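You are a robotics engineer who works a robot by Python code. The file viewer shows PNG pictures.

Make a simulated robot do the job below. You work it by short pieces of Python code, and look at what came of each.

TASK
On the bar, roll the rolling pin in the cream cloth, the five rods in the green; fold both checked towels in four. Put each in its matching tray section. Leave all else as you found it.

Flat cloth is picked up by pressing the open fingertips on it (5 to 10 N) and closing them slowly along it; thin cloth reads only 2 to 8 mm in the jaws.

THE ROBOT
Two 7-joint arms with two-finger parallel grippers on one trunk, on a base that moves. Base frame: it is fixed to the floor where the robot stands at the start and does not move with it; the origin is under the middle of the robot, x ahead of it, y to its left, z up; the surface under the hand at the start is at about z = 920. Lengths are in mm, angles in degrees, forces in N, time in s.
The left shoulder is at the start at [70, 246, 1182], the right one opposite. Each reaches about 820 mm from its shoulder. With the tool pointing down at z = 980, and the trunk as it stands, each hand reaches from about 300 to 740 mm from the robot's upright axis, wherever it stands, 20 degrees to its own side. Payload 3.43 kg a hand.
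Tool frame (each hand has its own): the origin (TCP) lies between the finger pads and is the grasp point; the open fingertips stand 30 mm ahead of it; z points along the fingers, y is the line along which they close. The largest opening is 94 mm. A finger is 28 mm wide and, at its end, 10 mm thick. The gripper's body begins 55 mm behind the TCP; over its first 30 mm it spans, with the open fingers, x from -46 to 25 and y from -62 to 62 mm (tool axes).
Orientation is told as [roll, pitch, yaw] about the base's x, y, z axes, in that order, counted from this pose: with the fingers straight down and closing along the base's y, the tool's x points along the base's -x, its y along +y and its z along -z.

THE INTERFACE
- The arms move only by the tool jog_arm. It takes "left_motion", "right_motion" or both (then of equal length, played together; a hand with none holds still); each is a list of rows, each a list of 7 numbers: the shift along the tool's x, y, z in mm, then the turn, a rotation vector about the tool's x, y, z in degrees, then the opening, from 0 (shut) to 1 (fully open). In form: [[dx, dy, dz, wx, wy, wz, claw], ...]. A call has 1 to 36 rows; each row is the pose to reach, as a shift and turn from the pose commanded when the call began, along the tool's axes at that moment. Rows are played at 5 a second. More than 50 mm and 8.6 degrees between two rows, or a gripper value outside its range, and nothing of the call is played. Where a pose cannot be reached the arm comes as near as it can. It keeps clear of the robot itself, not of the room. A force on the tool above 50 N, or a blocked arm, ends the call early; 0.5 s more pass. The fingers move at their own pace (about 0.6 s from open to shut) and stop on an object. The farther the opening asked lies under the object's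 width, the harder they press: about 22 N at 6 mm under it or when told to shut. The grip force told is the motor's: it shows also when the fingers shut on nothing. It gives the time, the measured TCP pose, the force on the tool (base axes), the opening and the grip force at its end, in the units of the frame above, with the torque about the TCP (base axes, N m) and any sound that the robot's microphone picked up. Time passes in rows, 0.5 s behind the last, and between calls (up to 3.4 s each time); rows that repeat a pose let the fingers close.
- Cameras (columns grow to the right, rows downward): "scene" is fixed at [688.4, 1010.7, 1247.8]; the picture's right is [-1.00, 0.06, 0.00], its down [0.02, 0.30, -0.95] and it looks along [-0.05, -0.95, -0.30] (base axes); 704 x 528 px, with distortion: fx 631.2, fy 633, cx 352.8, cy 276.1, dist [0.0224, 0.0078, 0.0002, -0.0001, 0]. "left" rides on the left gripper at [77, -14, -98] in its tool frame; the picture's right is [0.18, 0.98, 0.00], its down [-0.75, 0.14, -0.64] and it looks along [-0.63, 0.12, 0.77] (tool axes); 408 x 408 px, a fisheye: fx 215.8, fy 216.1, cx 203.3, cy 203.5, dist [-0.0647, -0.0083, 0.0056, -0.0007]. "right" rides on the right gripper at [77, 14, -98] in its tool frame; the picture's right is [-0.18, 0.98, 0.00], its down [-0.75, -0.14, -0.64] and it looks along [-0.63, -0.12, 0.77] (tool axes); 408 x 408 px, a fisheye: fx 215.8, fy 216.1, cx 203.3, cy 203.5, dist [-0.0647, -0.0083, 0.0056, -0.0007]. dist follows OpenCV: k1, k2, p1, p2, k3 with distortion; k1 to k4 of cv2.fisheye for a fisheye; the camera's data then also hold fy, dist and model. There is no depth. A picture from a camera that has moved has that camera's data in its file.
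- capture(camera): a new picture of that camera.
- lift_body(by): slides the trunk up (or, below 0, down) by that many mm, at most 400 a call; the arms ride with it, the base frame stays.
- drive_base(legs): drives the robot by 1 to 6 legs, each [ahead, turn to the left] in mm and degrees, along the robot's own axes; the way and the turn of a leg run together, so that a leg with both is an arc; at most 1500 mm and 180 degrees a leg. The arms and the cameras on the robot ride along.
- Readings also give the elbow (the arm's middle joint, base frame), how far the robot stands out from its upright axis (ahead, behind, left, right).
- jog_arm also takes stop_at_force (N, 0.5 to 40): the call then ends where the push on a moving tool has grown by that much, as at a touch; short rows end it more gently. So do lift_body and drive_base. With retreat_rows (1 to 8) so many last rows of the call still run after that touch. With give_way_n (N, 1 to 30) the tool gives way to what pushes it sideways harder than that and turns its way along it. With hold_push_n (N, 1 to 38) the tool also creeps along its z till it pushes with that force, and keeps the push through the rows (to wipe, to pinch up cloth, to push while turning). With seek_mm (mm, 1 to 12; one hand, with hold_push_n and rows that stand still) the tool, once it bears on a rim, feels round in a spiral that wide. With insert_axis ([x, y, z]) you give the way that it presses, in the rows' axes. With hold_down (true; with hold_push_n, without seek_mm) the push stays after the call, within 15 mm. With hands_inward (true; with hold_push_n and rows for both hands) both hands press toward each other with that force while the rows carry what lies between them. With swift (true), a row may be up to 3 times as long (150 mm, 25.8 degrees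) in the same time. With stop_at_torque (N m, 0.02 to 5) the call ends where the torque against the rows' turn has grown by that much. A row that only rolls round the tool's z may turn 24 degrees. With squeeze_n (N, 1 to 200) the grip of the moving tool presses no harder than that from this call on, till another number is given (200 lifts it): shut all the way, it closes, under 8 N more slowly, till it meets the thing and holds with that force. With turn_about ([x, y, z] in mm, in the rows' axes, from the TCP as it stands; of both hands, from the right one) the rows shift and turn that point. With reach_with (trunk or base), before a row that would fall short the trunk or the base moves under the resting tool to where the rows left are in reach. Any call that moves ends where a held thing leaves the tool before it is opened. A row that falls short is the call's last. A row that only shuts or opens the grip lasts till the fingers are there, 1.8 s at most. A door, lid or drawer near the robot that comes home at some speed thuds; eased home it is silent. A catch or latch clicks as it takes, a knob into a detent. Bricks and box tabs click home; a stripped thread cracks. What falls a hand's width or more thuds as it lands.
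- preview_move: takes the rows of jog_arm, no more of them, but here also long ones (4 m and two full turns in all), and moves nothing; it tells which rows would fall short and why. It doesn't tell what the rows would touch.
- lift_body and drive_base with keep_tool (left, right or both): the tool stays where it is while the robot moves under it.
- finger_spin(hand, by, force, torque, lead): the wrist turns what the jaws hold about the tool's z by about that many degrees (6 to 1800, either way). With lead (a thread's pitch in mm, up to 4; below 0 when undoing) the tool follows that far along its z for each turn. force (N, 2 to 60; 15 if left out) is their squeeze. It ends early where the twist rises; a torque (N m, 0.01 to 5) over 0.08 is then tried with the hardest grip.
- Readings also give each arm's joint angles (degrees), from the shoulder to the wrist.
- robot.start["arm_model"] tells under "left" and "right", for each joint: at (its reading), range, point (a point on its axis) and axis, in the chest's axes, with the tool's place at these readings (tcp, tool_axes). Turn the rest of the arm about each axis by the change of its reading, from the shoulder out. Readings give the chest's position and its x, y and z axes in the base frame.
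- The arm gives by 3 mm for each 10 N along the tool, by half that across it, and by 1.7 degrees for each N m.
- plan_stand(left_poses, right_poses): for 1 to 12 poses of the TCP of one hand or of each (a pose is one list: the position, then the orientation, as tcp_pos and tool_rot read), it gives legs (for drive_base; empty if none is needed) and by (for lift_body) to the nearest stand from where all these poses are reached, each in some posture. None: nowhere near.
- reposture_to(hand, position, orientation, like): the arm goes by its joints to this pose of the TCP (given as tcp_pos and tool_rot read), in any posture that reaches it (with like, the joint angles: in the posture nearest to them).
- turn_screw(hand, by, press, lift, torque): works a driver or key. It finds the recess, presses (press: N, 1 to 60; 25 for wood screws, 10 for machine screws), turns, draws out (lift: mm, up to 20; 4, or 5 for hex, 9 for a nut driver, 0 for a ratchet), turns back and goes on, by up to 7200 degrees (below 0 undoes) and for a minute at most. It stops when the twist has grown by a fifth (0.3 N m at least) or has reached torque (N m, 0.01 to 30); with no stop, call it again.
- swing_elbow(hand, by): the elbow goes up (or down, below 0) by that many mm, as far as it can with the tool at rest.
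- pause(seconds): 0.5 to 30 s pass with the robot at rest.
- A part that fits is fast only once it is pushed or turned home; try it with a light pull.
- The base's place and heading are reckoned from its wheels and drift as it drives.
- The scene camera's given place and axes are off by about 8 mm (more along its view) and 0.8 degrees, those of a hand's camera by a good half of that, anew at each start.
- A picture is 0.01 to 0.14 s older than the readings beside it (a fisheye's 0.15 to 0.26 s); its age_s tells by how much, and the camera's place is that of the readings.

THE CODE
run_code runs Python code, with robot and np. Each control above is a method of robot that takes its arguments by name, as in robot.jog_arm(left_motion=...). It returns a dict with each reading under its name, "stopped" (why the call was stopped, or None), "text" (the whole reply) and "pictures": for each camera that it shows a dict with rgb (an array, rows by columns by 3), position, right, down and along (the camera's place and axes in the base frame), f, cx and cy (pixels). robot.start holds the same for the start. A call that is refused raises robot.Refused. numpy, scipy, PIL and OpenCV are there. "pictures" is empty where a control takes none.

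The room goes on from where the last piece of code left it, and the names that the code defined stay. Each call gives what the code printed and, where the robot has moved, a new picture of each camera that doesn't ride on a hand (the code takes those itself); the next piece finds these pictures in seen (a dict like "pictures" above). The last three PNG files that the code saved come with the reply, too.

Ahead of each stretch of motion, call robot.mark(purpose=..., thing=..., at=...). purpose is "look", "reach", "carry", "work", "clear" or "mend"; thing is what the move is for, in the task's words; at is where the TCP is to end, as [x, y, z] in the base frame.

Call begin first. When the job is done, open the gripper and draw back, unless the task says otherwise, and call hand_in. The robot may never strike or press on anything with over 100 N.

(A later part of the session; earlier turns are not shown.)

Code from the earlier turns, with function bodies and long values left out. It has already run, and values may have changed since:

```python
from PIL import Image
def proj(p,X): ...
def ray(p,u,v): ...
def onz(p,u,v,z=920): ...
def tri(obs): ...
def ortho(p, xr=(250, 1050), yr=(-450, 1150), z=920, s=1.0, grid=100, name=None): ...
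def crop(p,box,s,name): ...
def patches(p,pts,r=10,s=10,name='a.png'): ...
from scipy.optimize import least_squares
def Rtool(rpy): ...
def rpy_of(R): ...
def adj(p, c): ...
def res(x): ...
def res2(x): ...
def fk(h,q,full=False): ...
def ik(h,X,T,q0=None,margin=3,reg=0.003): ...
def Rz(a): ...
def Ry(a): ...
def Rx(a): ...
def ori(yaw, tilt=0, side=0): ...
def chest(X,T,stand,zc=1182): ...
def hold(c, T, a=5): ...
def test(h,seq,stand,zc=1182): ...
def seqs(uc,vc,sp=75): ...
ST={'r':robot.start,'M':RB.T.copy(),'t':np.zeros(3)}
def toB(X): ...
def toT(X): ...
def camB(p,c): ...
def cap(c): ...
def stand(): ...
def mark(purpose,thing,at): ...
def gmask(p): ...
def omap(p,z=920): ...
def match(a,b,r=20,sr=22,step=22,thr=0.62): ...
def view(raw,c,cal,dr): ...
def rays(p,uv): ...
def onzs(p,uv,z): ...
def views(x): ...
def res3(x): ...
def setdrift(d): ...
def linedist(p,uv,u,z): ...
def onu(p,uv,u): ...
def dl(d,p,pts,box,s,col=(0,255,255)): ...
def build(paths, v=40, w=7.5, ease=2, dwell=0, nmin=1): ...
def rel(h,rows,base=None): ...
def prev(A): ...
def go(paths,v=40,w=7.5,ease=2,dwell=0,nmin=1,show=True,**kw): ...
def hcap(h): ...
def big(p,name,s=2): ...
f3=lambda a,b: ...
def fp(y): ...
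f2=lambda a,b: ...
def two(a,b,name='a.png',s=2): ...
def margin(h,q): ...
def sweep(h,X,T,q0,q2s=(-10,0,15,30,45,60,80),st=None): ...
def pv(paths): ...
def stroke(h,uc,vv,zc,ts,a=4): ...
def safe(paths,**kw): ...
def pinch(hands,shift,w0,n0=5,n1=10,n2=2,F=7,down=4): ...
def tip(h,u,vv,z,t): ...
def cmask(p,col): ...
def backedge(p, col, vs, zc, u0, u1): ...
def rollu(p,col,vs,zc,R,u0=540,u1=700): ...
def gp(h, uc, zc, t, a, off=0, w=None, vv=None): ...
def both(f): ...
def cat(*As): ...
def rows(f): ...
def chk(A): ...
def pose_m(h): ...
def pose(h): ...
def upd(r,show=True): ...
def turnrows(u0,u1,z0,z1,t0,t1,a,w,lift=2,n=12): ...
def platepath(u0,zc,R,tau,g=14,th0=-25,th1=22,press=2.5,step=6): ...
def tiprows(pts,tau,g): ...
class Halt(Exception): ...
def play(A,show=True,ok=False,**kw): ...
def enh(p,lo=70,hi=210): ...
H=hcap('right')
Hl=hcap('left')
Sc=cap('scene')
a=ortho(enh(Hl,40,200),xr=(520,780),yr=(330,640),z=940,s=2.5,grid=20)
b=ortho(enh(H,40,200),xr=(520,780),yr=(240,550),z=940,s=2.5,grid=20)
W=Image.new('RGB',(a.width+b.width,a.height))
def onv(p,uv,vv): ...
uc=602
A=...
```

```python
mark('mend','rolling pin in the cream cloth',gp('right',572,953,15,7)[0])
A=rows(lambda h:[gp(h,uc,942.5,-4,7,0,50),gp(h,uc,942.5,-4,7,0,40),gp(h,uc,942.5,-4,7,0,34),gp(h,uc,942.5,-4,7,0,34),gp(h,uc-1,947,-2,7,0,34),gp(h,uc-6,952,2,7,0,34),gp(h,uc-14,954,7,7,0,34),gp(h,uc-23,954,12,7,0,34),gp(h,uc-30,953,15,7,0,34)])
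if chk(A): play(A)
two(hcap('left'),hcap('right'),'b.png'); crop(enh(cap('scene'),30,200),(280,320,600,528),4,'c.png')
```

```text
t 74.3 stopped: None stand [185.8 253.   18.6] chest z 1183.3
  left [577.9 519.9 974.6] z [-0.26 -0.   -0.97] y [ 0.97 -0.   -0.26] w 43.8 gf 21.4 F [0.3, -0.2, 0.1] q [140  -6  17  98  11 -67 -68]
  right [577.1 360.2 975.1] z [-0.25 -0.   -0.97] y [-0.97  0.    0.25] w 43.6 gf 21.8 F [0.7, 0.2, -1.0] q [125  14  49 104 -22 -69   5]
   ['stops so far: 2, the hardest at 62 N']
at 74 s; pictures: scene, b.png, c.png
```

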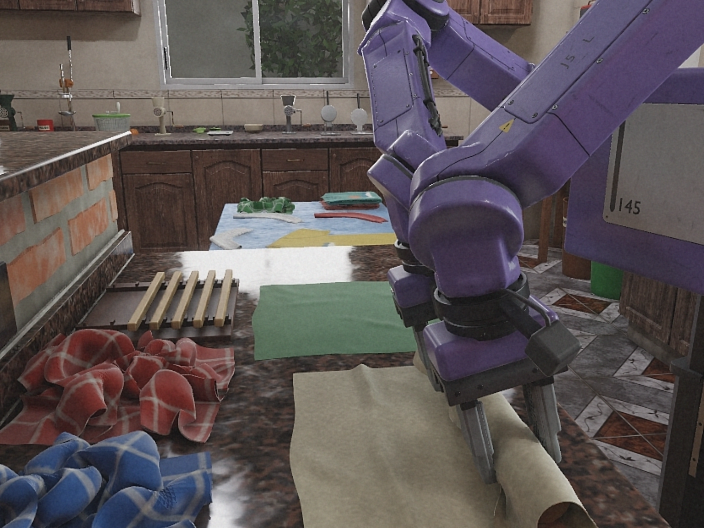

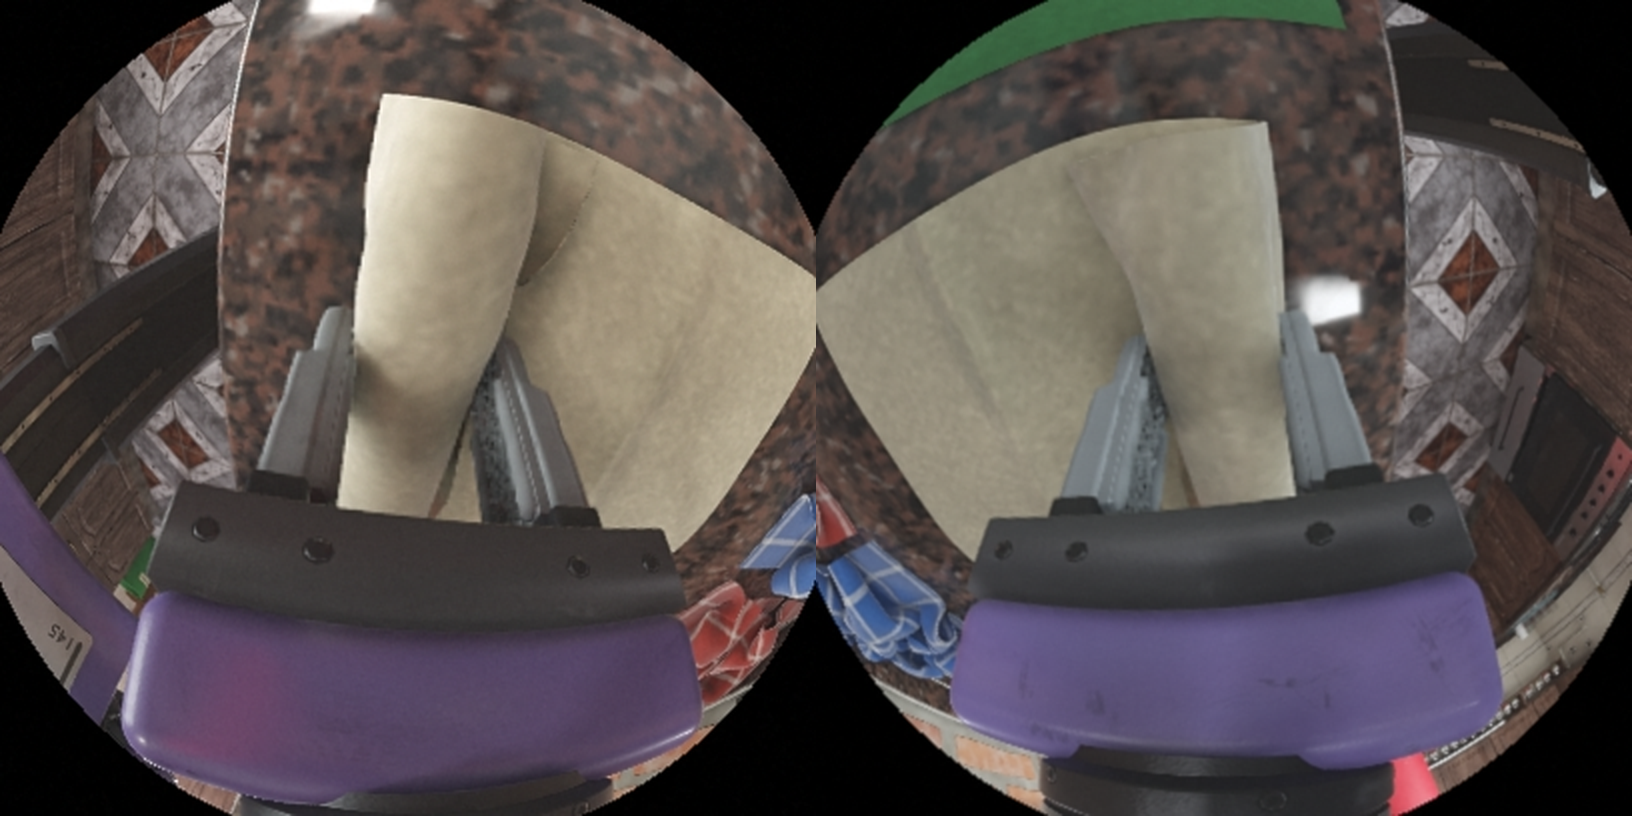

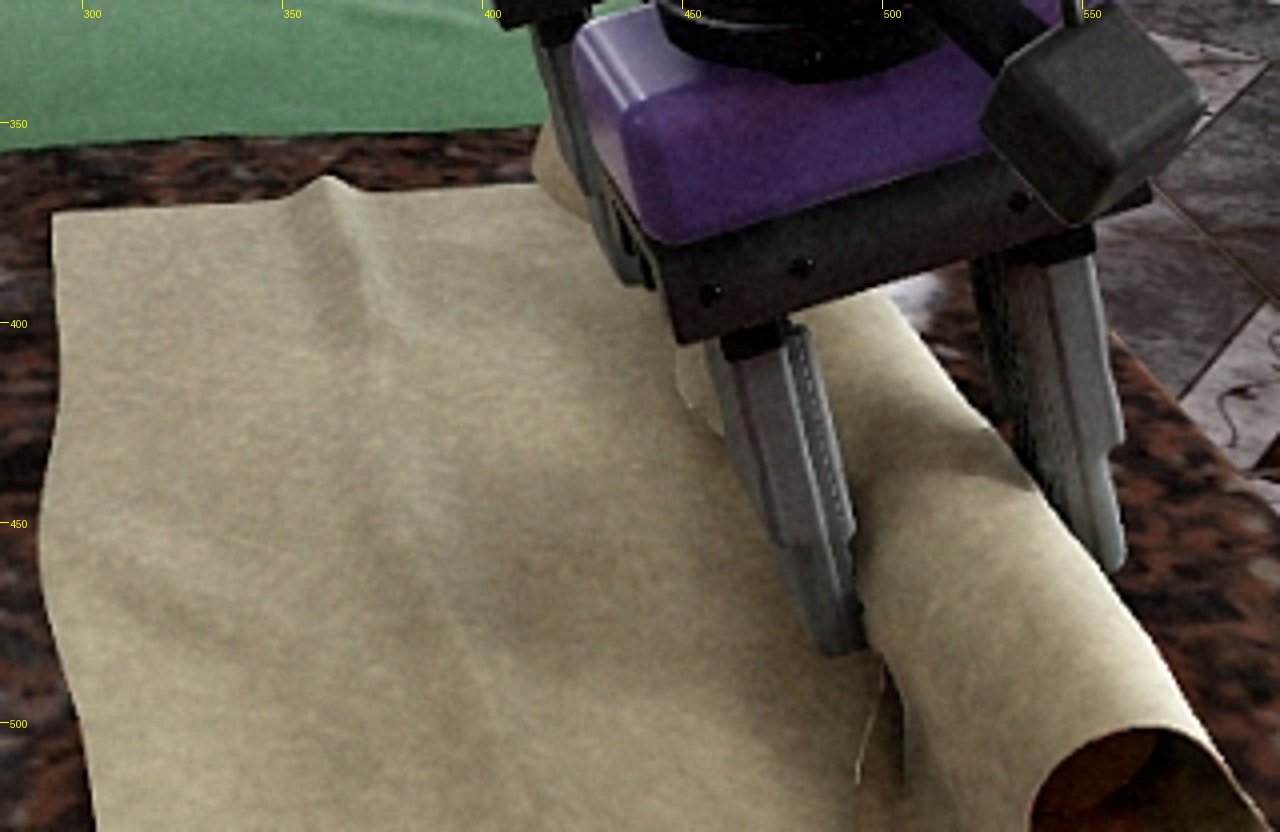

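```python
mark('work','rolling pin in the cream cloth',gp('right',576,951,50,7)[0])
A=rows(lambda h:[gp(h,u,z,t,7,0,34) for u,z,t in((572,954,20),(573,955,27),(574,955,34),(576,954,41),(577,952,47),(578,951,50))])
if chk(A): play(A)
two(hcap('left'),hcap('right'),'b.png')
uc=578
mark('clear','rolling pin in the cream cloth',gp('right',uc,942,-8,-45)[0])
A=rows(lambda h:[gp(h,uc,951,50,7,-1,44),gp(h,uc,951,50,7,-2.5,49),gp(h,uc,950.5,49,5,-2.5,49),gp(h,uc-3,944,46,-3,-2,51),gp(h,uc-3,943,42,-10,0,56),
  gp(h,uc-3,943,36,-20,0,60),gp(h,uc-3,943,28,-32,0,60),gp(h,uc-3,943,20,-42,0,54),gp(h,uc-3,943,12,-46,0,40),gp(h,uc-5,943,4,-46,0,28),gp(h,uc-8,943,-3,-45,0,18),gp(h,uc-10,943,-8,-43,0,14)])
if chk(A): play(A)
def look_roll(col='cream',zc=943,R=23.5,u0=500,u1=800,vl=(595,570,550),vr=(290,310,330)):
    global H,Hl,Sc
    H=hcap('right');Hl=hcap('left');two(Hl,H); Sc=cap('scene')
    a=rollu(Hl,col,vl,zc,R,u0,u1);b=rollu(H,col,vr,zc,R,u0,u1); print('L',a,'R',b); return a,b
look_roll(); crop(enh(Sc,30,200),(280,320,600,528),4,'c.png')
```

```text
t 76.0 stopped: None stand [185.8 253.   18.6] chest z 1183.9
  left [595.9 518.4 965.1] z [-0.77 -0.   -0.64] y [ 0.64  0.   -0.77] w 43.8 gf 21.8 F [2.0, -0.4, 0.6] q [ 111  -12   15   57   40 -132  -38]
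  right [595.7 358.9 965.2] z [-0.77 -0.   -0.64] y [-0.64 -0.01  0.77] w 43.6 gf 21.9 F [-1.5, 1.4, 0.1] q [ 104   15   53   77   12 -104   -1]
   ['stops so far: 2, the hardest at 62 N']
t 79.1 stopped: None stand [185.8 253.   18.6] chest z 1183.7
  left [ 558.3  518.8 1015.9] z [ 0.14  0.   -0.99] y [0.99 0.   0.14] w 13.6 gf 0.0 F [-0.7, -0.5, -0.5] q [160  -2  18 122   1 -36 -75]
  right [ 558.8  359.  1015.7] z [ 0.14  0.   -0.99] y [-0.99  0.01 -0.14] w 14.4 gf 0.0 F [-0.3, -0.2, -0.2] q [144   6  48 118 -36 -57  22]
   ['heard: thud', 'stops so far: 2, the hardest at 62 N']
L [524.1 524.1 524.1] R [524.1 524.1 524.1]
at 79 s; pictures: scene, b.png, a.png, c.png
```

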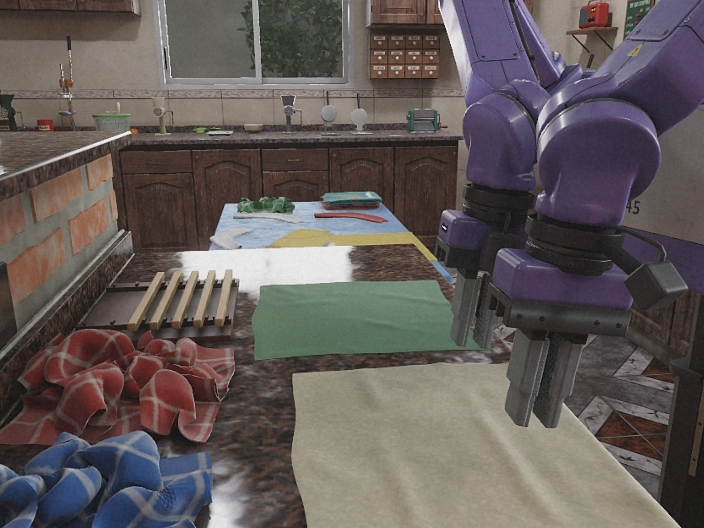

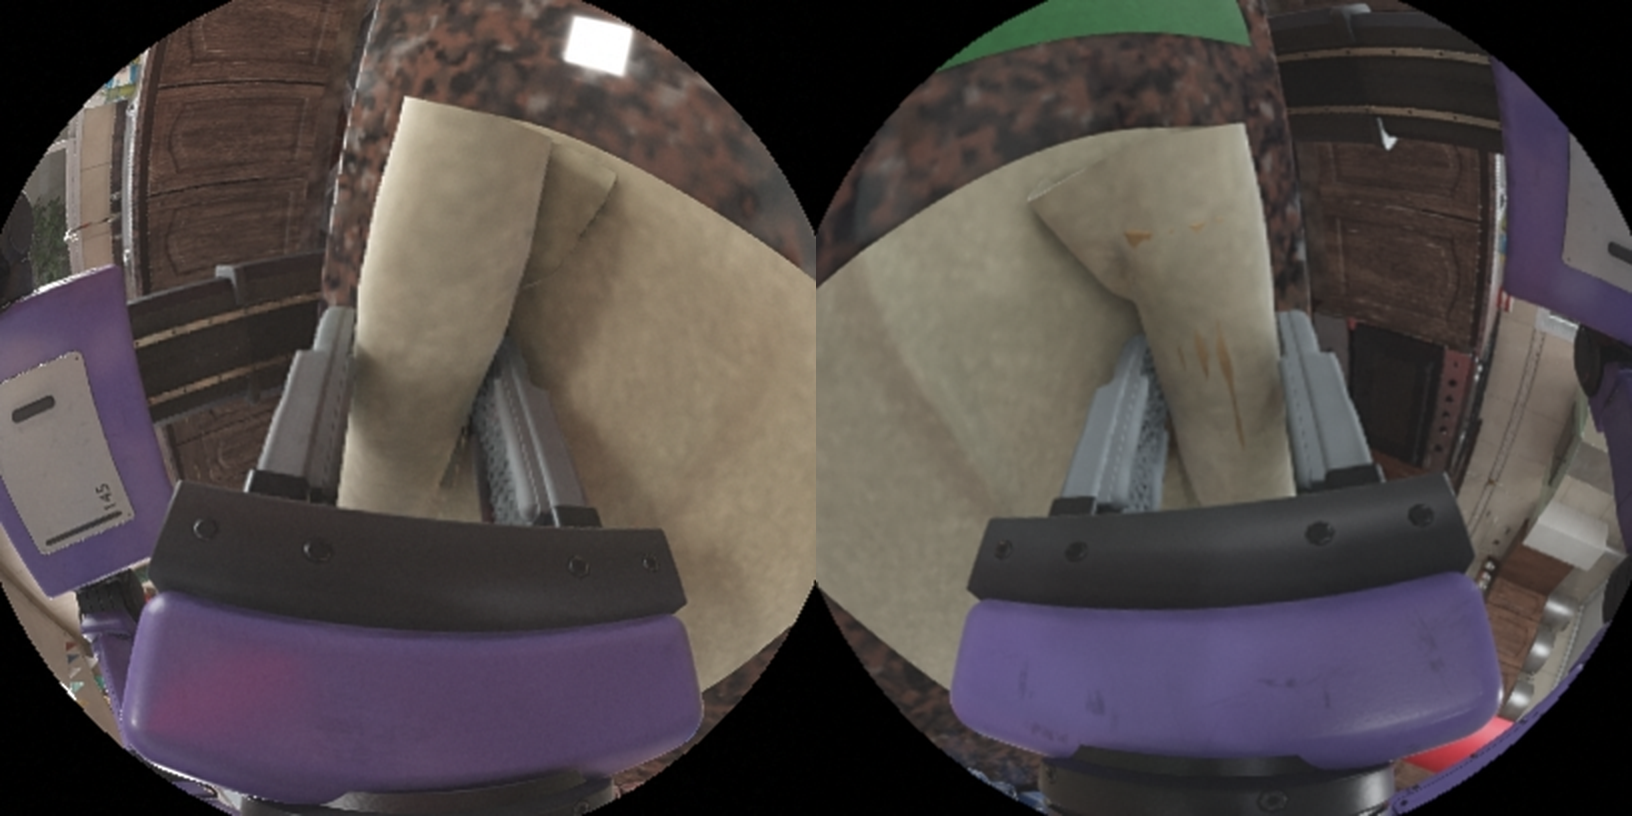

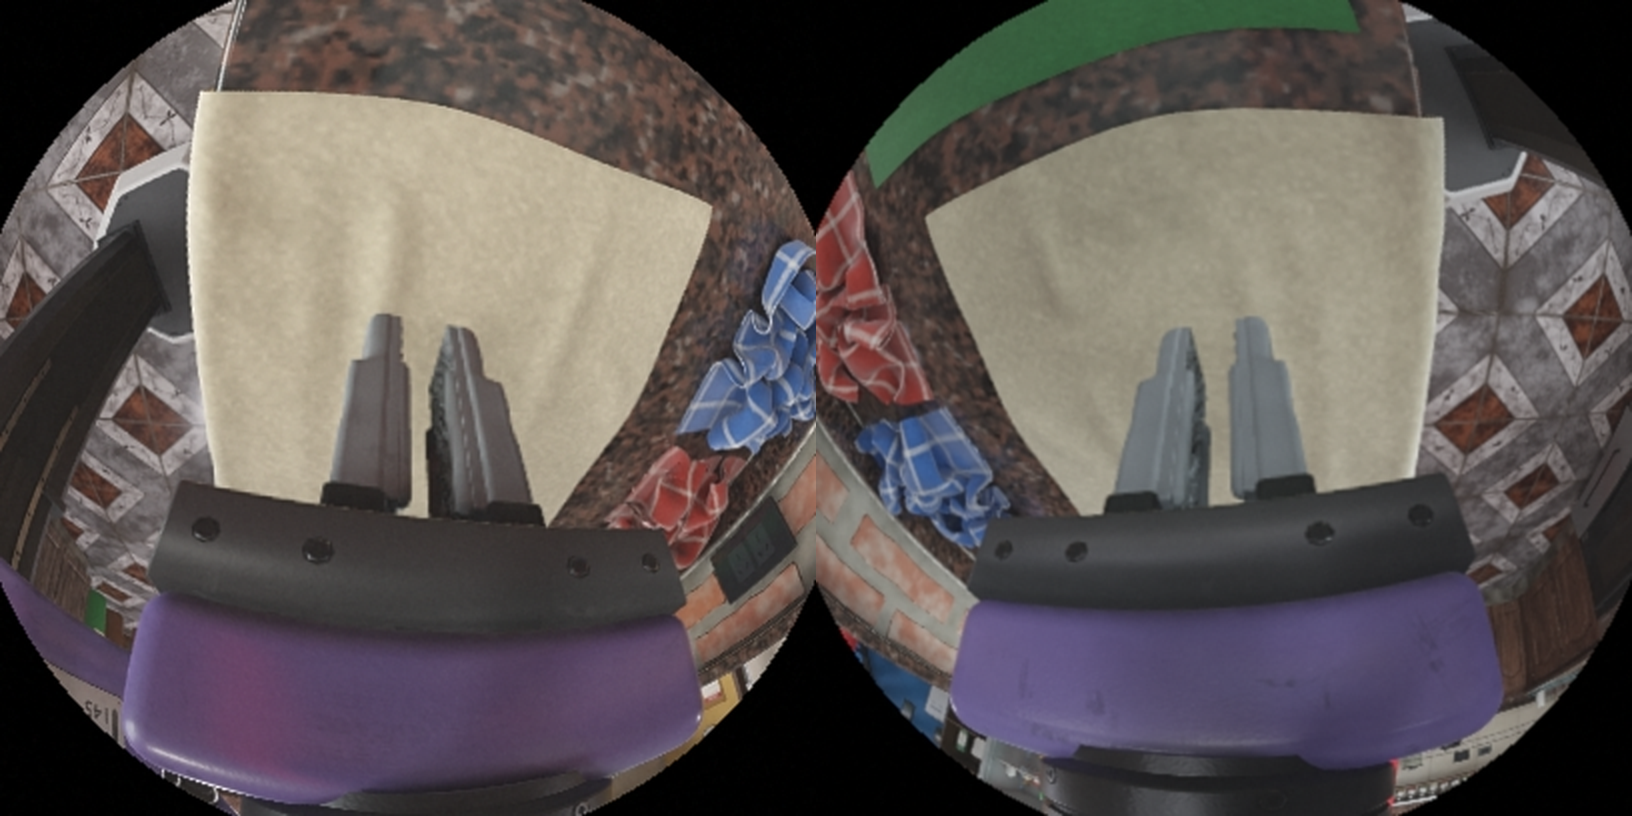

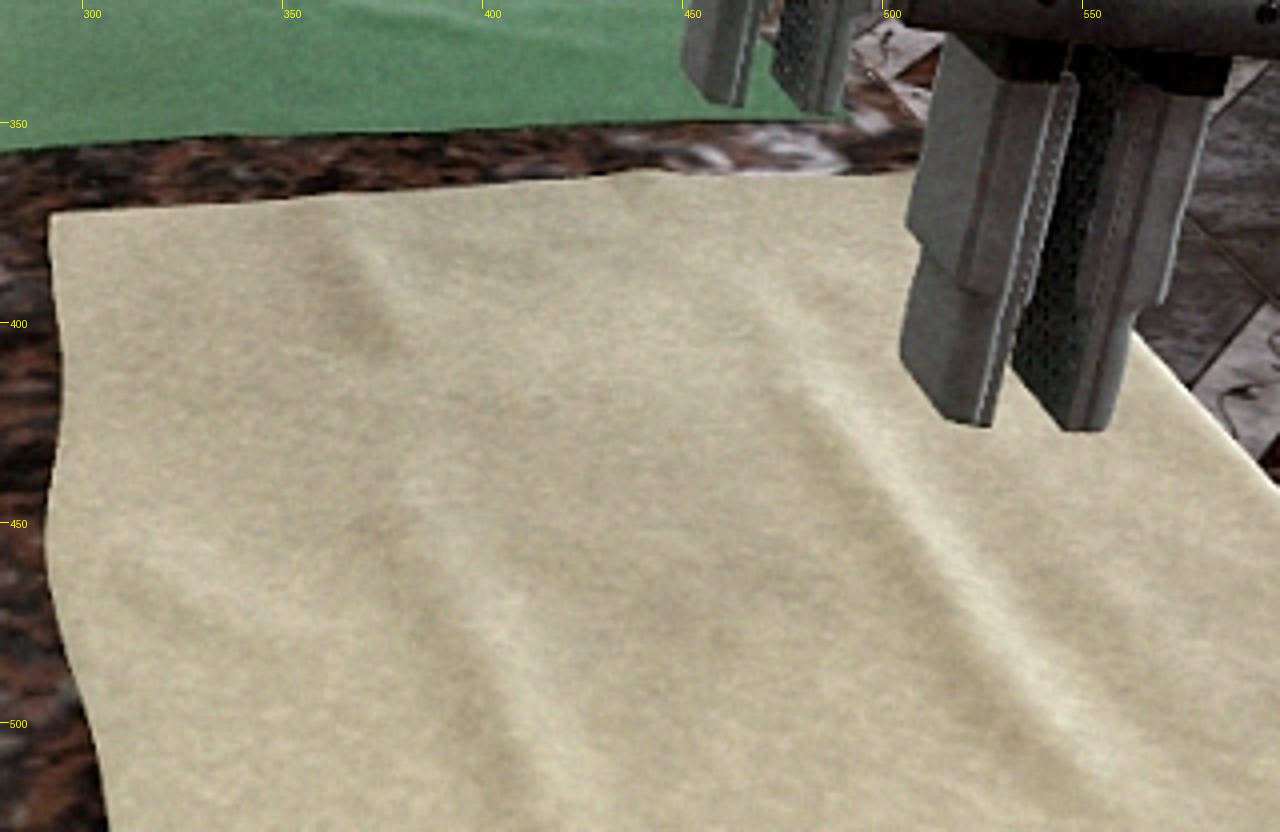

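```python
crop(enh(Hl,0,170),(0,30,130,290),5,'a.png'); crop(enh(H,0,170),(280,0,408,290),5,'b.png'); print(ST['r']['text'])
```

```text
time_s: 79.1
left_tcp_pos: [503.2, 564.3, 1015.9]
left_tool_rot: [8.0, 0.1, -85.0]
left_ft_force: [-0.7, -0.5, -0.5]
left_ft_torque: [0.06, -0.08, 0.01]
left_grip_width: 13.6
left_finger_force: 0.0
left_joint angles: [160.0, -1.8, 17.9, 121.6, 0.9, -35.9, -75.3]
left_elbow: [243.0, 556.0, 1446.0]
right_tcp_pos: [517.4, 405.1, 1015.7]
right_tool_rot: [-7.9, -0.2, 94.6]
right_ft_force: [-0.3, -0.2, -0.2]
right_ft_torque: [0.03, -0.06, 0.0]
right_grip_width: 14.4
right_finger_force: 0.0
right_joint angles: [144.4, 6.3, 48.4, 117.9, -36.5, -57.1, 21.8]
right_elbow: [491.0, 136.0, 1408.0]
left joints allow a turn about the tool's z of: [160.0, -80.0]
right joints allow a turn about the tool's z of: [130.0, -260.0]
trunk travel left (down, up): [-764.0, 76.0]
robot x, y, heading: [154.9, 267.5, 23.5]
stands out: [480.0, 270.0, 310.0, 330.0]
chest position: [155.5, 268.9, 1183.7]
chest axes: [[0.9169, 0.399, -0.0005], [-0.399, 0.9169, 0.0002], [0.0005, 0.0001, 1.0]]
heard: thud
stops so far: 2, the hardest at 62 N
at 79 s; pictures: a.png, b.png
```

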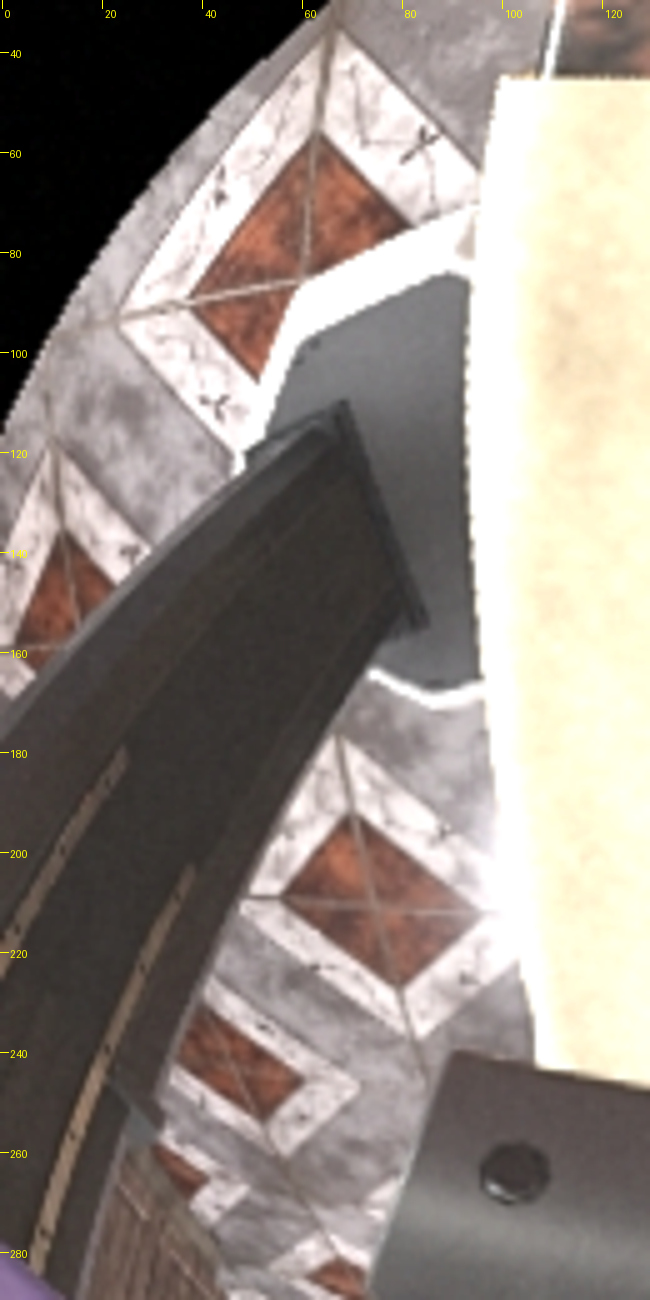

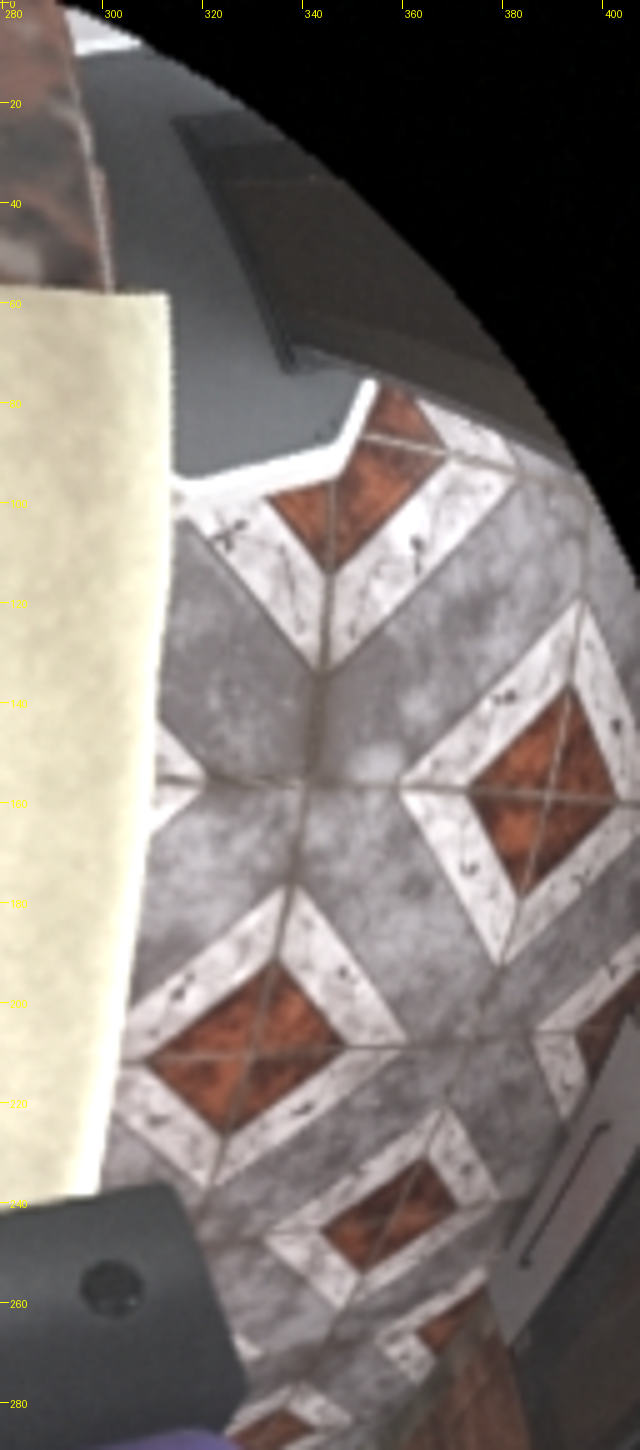

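```python
mark('mend','rolling pin',(400,790,1030))
r=safe({'left':[((545,640,1030),ori(-80,-4),50),((400,790,1030),ori(-60),94)]},v=40)
Hl=hcap('left'); big(enh(Hl,0,200),'a.png',3)
```

```text
t 81.6 stopped: None stand [185.8 253.   18.6] chest z 1183.6
  left [ 399.9  790.8 1029.4] z [ 0. -0. -1.] y [0.87 0.5  0.  ] w 91.6 gf 0.0 F [0.4, -0.4, -0.3] q [170  18 -28 121  -2 -49 -86]
  right [ 558.2  359.4 1016.2] z [ 0.14  0.   -0.99] y [-0.99  0.   -0.14] w 14.4 gf 0.1 F [0.2, -0.1, 0.1] q [144   6  48 118 -36 -57  22]
   ['stops so far: 2, the hardest at 62 N']
at 82 s; pictures: scene, a.png
```

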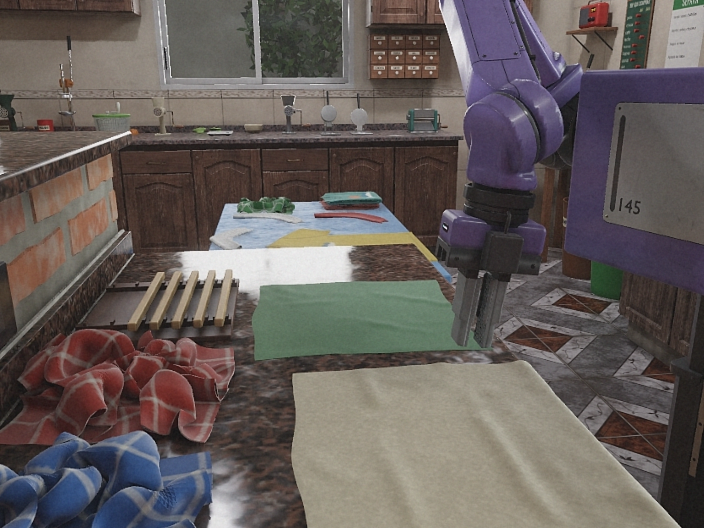

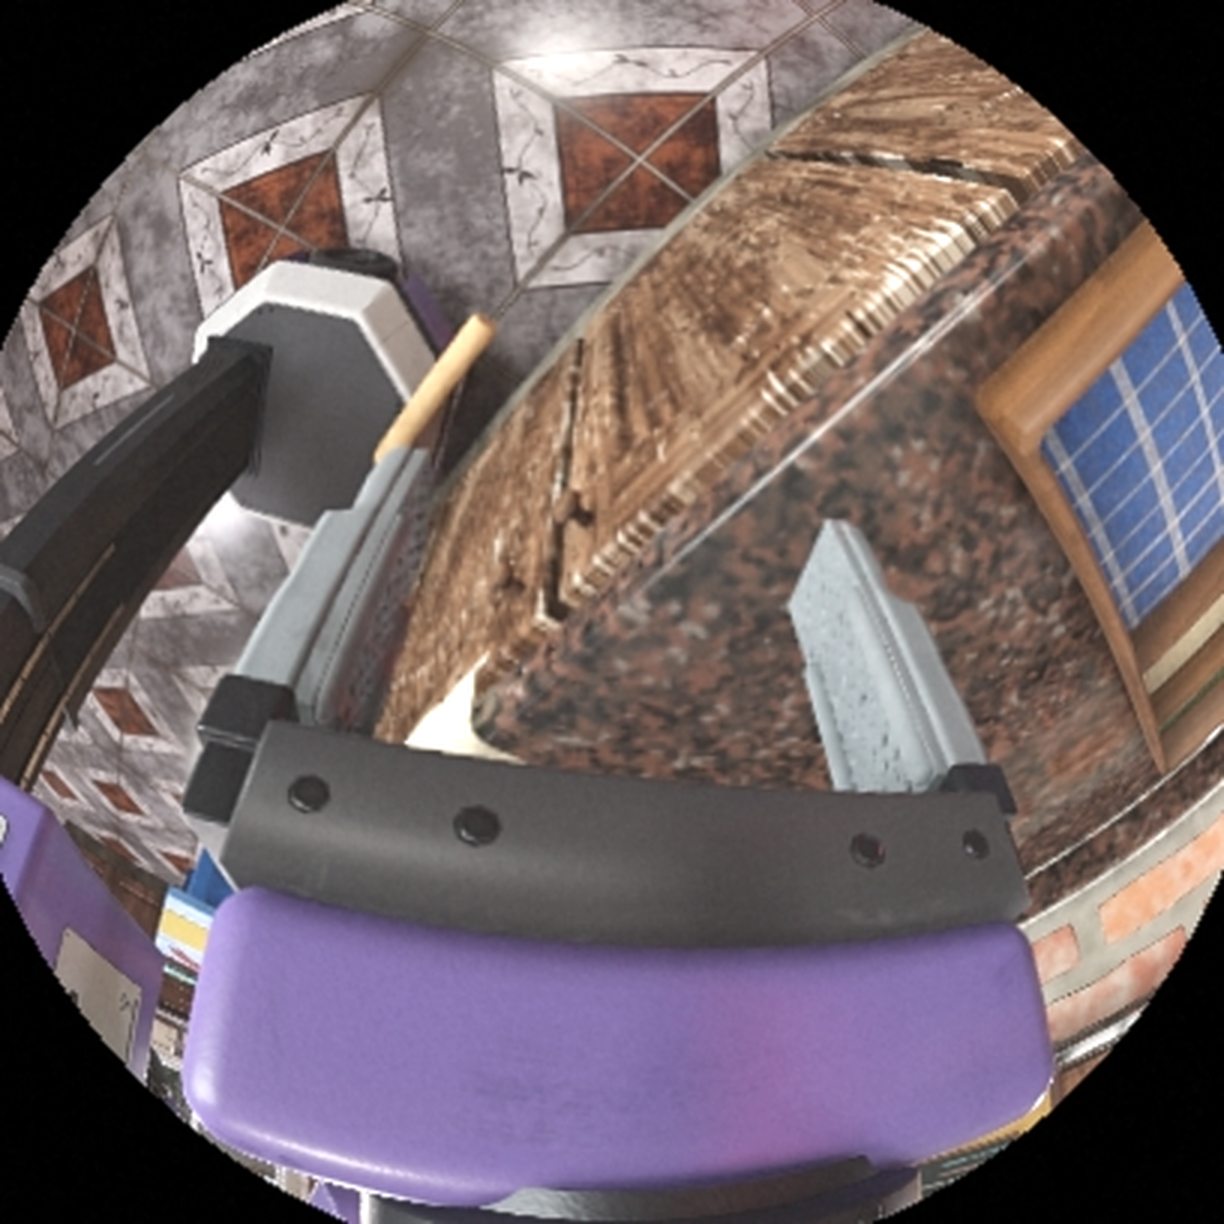

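```python
Hl2=hcap('left')
a=crop(enh(Hl,0,200),(60,70,190,190),6,'a.png'); b=crop(enh(Hl2,0,200),(60,70,190,190),6,'b.png')
W=Image.new('RGB',(a.width*2,a.height));W.paste(a,(0,0));W.paste(b,(a.width,0));W.save('a.png')
print(Hl2['position'])
for z in (0,150,220,260,300,350): print(z,onz(Hl2,*f3(484,325),z),onz(Hl2,*f3(390,455),z),'base top corners',[onz(Hl2,*f3(*a),z) for a in[(352,318),(405,405),(262,300),(208,338)]])
```

```text
[ 344.81  850.73 1125.96]
0 [368.43 493.63   0.  ] [372.21 158.46   0.  ] base top corners [array([149.3 , 361.22,   0.  ]), array([338.95, 270.8 ,   0.  ]), array([-44.5 , 291.95,   0.  ]), array([-125.47,  153.45,    0.  ])]
150 [365.29 541.2  150.  ] [368.56 250.68 150.  ] base top corners [array([175.34, 426.43, 150.  ]), array([339.73, 348.06, 150.  ]), array([  7.36, 366.39, 150.  ]), array([-62.82, 246.35, 150.  ])]
220 [363.82 563.4  220.  ] [366.85 293.72 220.  ] base top corners [array([187.5 , 456.87, 220.  ]), array([340.1 , 384.12, 220.  ]), array([ 31.56, 401.13, 220.  ]), array([-33.58, 289.69, 220.  ])]
260 [362.98 576.09 260.  ] [365.88 318.31 260.  ] base top corners [array([194.44, 474.26, 260.  ]), array([340.31, 404.72, 260.  ]), array([ 45.39, 420.98, 260.  ]), array([-16.88, 314.47, 260.  ])]
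300 [362.14 588.77 300.  ] [364.91 342.91 300.  ] base top corners [array([201.39, 491.65, 300.  ]), array([340.51, 425.32, 300.  ]), array([ 59.23, 440.83, 300.  ]), array([ -0.17, 339.24, 300.  ])]
350 [361.09 604.63 350.  ] [363.69 373.65 350.  ] base top corners [array([210.07, 513.38, 350.  ]), array([340.77, 451.07, 350.  ]), array([ 76.51, 465.65, 350.  ]), array([ 20.71, 370.2 , 350.  ])]
at 82 s; pictures: b.png, a.png
```

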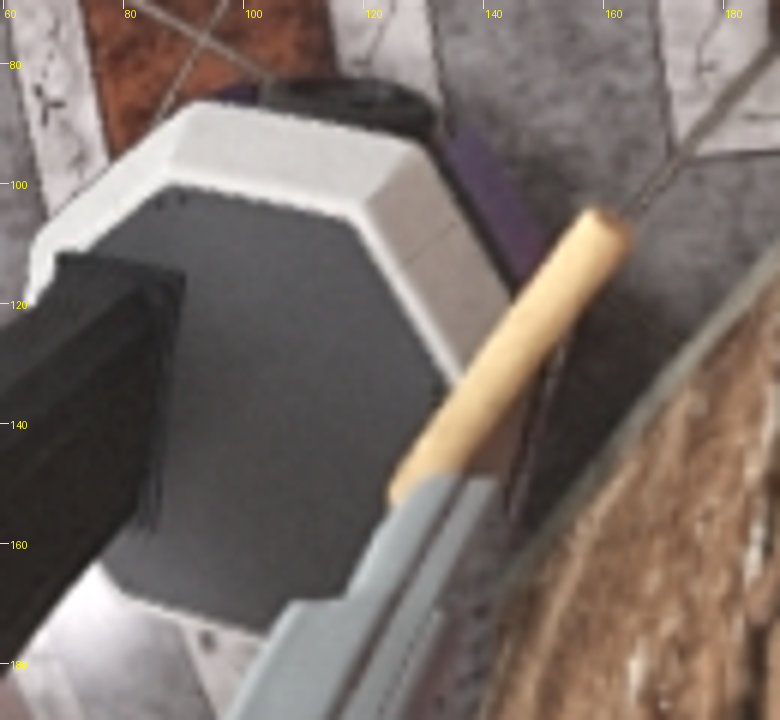

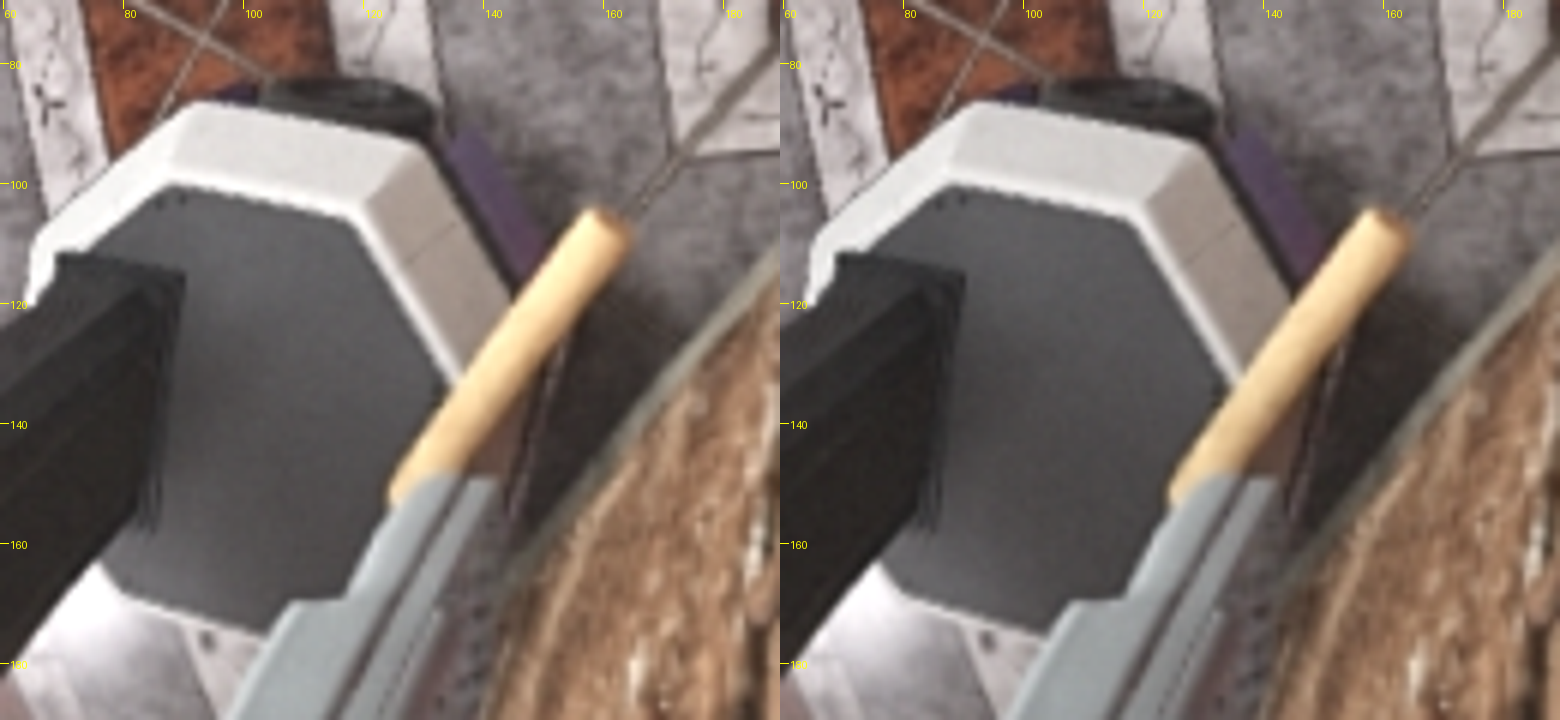

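```python
def told(X,T): return [float(a) for a in np.r_[toT(X),rpy_of(ST['M'].T@T)]]
for vv in(440,470,500,530):
    print(vv,robot.plan_stand(left_poses=[told((364,vv,282),ori(-90))])['text'].replace('\n',' '))
print(pv({'left':[((330,760,900),ori(-75)),((320,700,700),ori(-90)),((340,600,560),ori(-90)),((364,500,480),ori(-90))]}))
print(pv({'left':[((330,760,900),ori(-75)),((320,700,700),ori(-90)),((340,600,560),ori(-90)),((364,470,282),ori(-90))]}))
def links(h,q,zc=None):
    u,v,hd=stand(); zc=zc or ST['r']['chest position'][2]; X,T,pts,_=fk(h,q,True)
    return (Rz(hd)@pts.T).T+[u,v,zc]
q=np.array(ST['r']['left_joint angles'])
for X,zc in[((330,760,900),1183),((320,700,700),1183),((340,600,560),1183),((364,500,480),1183),((364,470,282),990)]:
    q,e,er=ik('left',*chest(X,ori(-90),stand(),zc),q0=q); print(X,np.round(q),round(e),'elbow',np.round(links('left',q,zc)[3]))
q=np.array(ST['r']['right_joint angles'])
for zc in(1100,1050,990,950):
    q,e,er=ik('right',*chest(*pose('right'),stand(),zc),q0=q); print(zc,np.round(q),round(e),'elbow',np.round(links('right',q,zc)[3]))
```

```text
440 legs: [[-75.0, 0.0]] by: -300.0
470 legs: [[-75.0, 0.0]] by: -300.0
500 legs: [[-75.0, 0.0]] by: -300.0
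530 legs: [] by: -300.0
every row is in reach
left hand would fall short: row 4 (row 4: the arm is stretched; short by 122.0 mm and 0.0 degrees; no clear posture reaches the last pose from here; it does with the base -100.0 mm ahead and 0.0 to the left and the trunk moved by -300.0; with reach_with the robot looks for a place from which the rows are in reach)
(330, 760, 900) [ 159.   29.  -34.  132.  -31.  -20. -111.] 0 elbow [ 229.  691. 1403.]
(320, 700, 700) [ 104.   25.  -12.  117.  -28.   17. -116.] 0 elbow [ 379.  711. 1220.]
(340, 600, 560) [  74.    5.   -1.   93.  -13.   22. -112.] 0 elbow [ 420.  619. 1076.]
(364, 500, 480) [  57.  -14.   -7.   69.    7.   14. -107.] 0 elbow [ 402.  514. 1003.]
(364, 470, 282) [  54.  -20.  -10.   67.   13.   13. -105.] 0 elbow [398. 486. 806.]
1100 [151.  12.  54. 114. -24. -71.  19.] 0 elbow [ 489.   56. 1344.]
1050 [154.  14.  56. 110. -17. -80.  19.] 0 elbow [ 477.   42. 1302.]
990 [158.  15.  58. 104.  -8. -91.  19.] 0 elbow [ 462.   34. 1250.]
950 [160.  14.  59.  98.  -2. -98.  20.] 0 elbow [ 452.   33. 1214.]
at 82 s; pictures: scene
```

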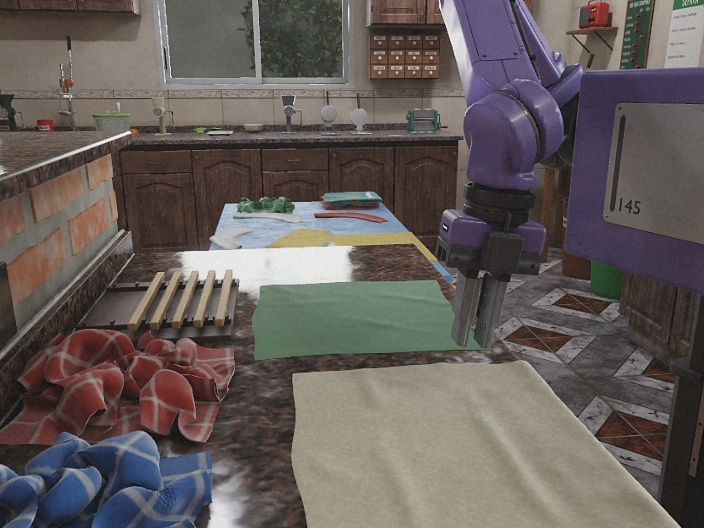

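```python
mark('mend','rolling pin',(335,590,440))
r=safe({'left':[((335,775,960),ori(-70),80),((290,720,780),ori(-85),66),((300,640,570),ori(-90),62),((335,590,440),ori(-90),62)]},v=38)
print('elbow',toB(r['left_elbow']))
Hl3=hcap('left'); big(enh(Hl3,0,200),'a.png',3)
```

```text
t 86.1 stopped: None stand [185.8 253.   18.6] chest z 1184.4
  left [334.6 589.9 439.8] z [ 0. -0. -1.] y [ 1. -0.  0.] w 62.8 gf 0.1 F [-0.6, -0.6, 0.2] q [  47    5    5   54   -5    8 -115]
  right [ 558.   359.4 1016.1] z [ 0.14  0.   -0.99] y [-0.99  0.   -0.14] w 14.4 gf 0.0 F [-0.2, -0.2, 0.0] q [144   6  48 118 -36 -57  22]
   ['stops so far: 2, the hardest at 62 N']
elbow [345.75 594.01 965.  ]
at 86 s; pictures: scene, a.png
```

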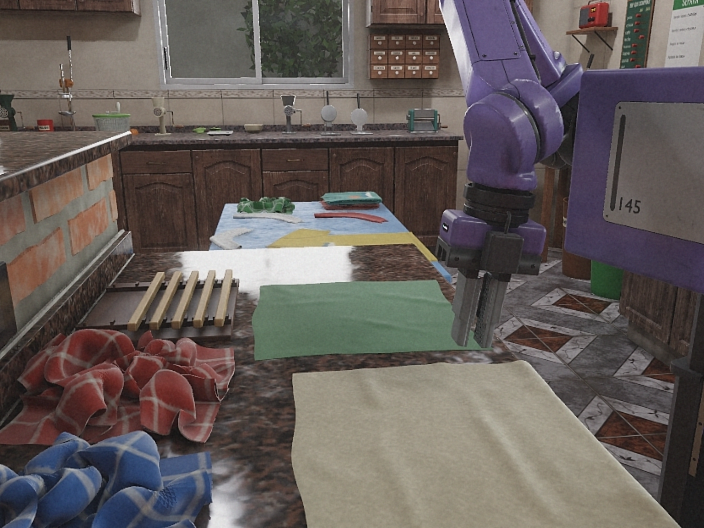

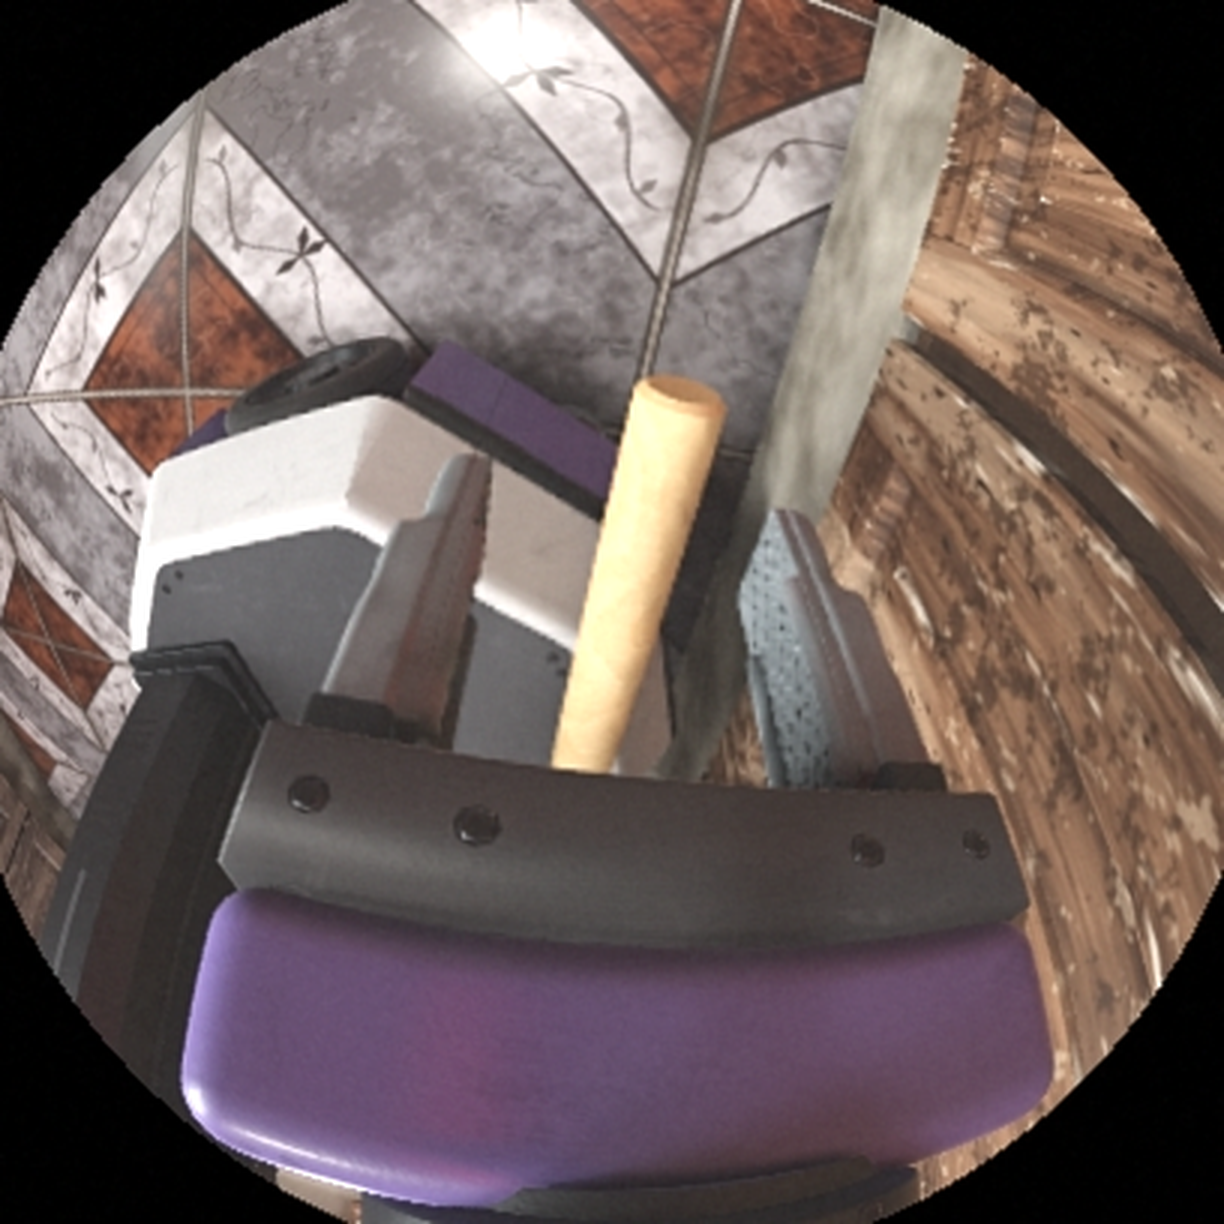

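```python
E=tri([(Hl2,161.3,107),(Hl3,*f3(683,391))]); print(E)
silp=[(Hl3,f3(*a)) for a in[(628,410),(597,540),(560,720),(722,430),(678,570),(622,740)]]
def ld(p,uv,X0,dv):
    d=ray(p,*uv); n=np.cross(d,dv); n/=np.linalg.norm(n); return (X0-p['position'])@n
def fq(y):
    X0=np.array([y[0],E[0][1],y[1]]); dv=np.array([y[2],1,y[3]])
    return [abs(ld(p,uv,X0,dv))-21.2 for p,uv in silp]+[(y[0]-E[0][0])/3,(y[1]-E[0][2])/3,y[3]*20]
f=least_squares(fq,[E[0][0],E[0][2],0,0]); print(f.x,f.fun)
zc_=f.x[1]
for vv,sd in[(515,0),(505,0),(495,0),(510,-25),(495,-25),(480,-25),(490,-45),(470,-45)]:
    T=ori(-90,0,sd); X=hold((f.x[0],vv,zc_),T,8)
    print(vv,sd,np.round(T[:,2],2),robot.plan_stand(left_poses=[told(X,T)])['text'].replace('\n',' '))
```

```text
(array([360.83, 595.82, 316.13]), [array([-0.4,  0.3]), array([ 0.6, -1.6])])
[361.76 308.63  -0.02   0.14] [-2.91 -1.38 -0.56 -2.57 -1.93 -0.41  0.31 -2.5   2.83]
515 0 [ 0.  0. -1.] legs: [] by: -200.0
505 0 [ 0.  0. -1.] legs: [] by: -200.0
495 0 [ 0.  0. -1.] legs: [] by: -200.0
510 -25 [ 0.   -0.42 -0.91] legs: [] by: -300.0
495 -25 [ 0.   -0.42 -0.91] legs: [] by: -300.0
480 -25 [ 0.   -0.42 -0.91] legs: [] by: -300.0
490 -45 [ 0.   -0.71 -0.71] legs: [] by: -300.0
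470 -45 [ 0.   -0.71 -0.71] legs: [] by: -300.0
at 86 s; pictures: scene
```

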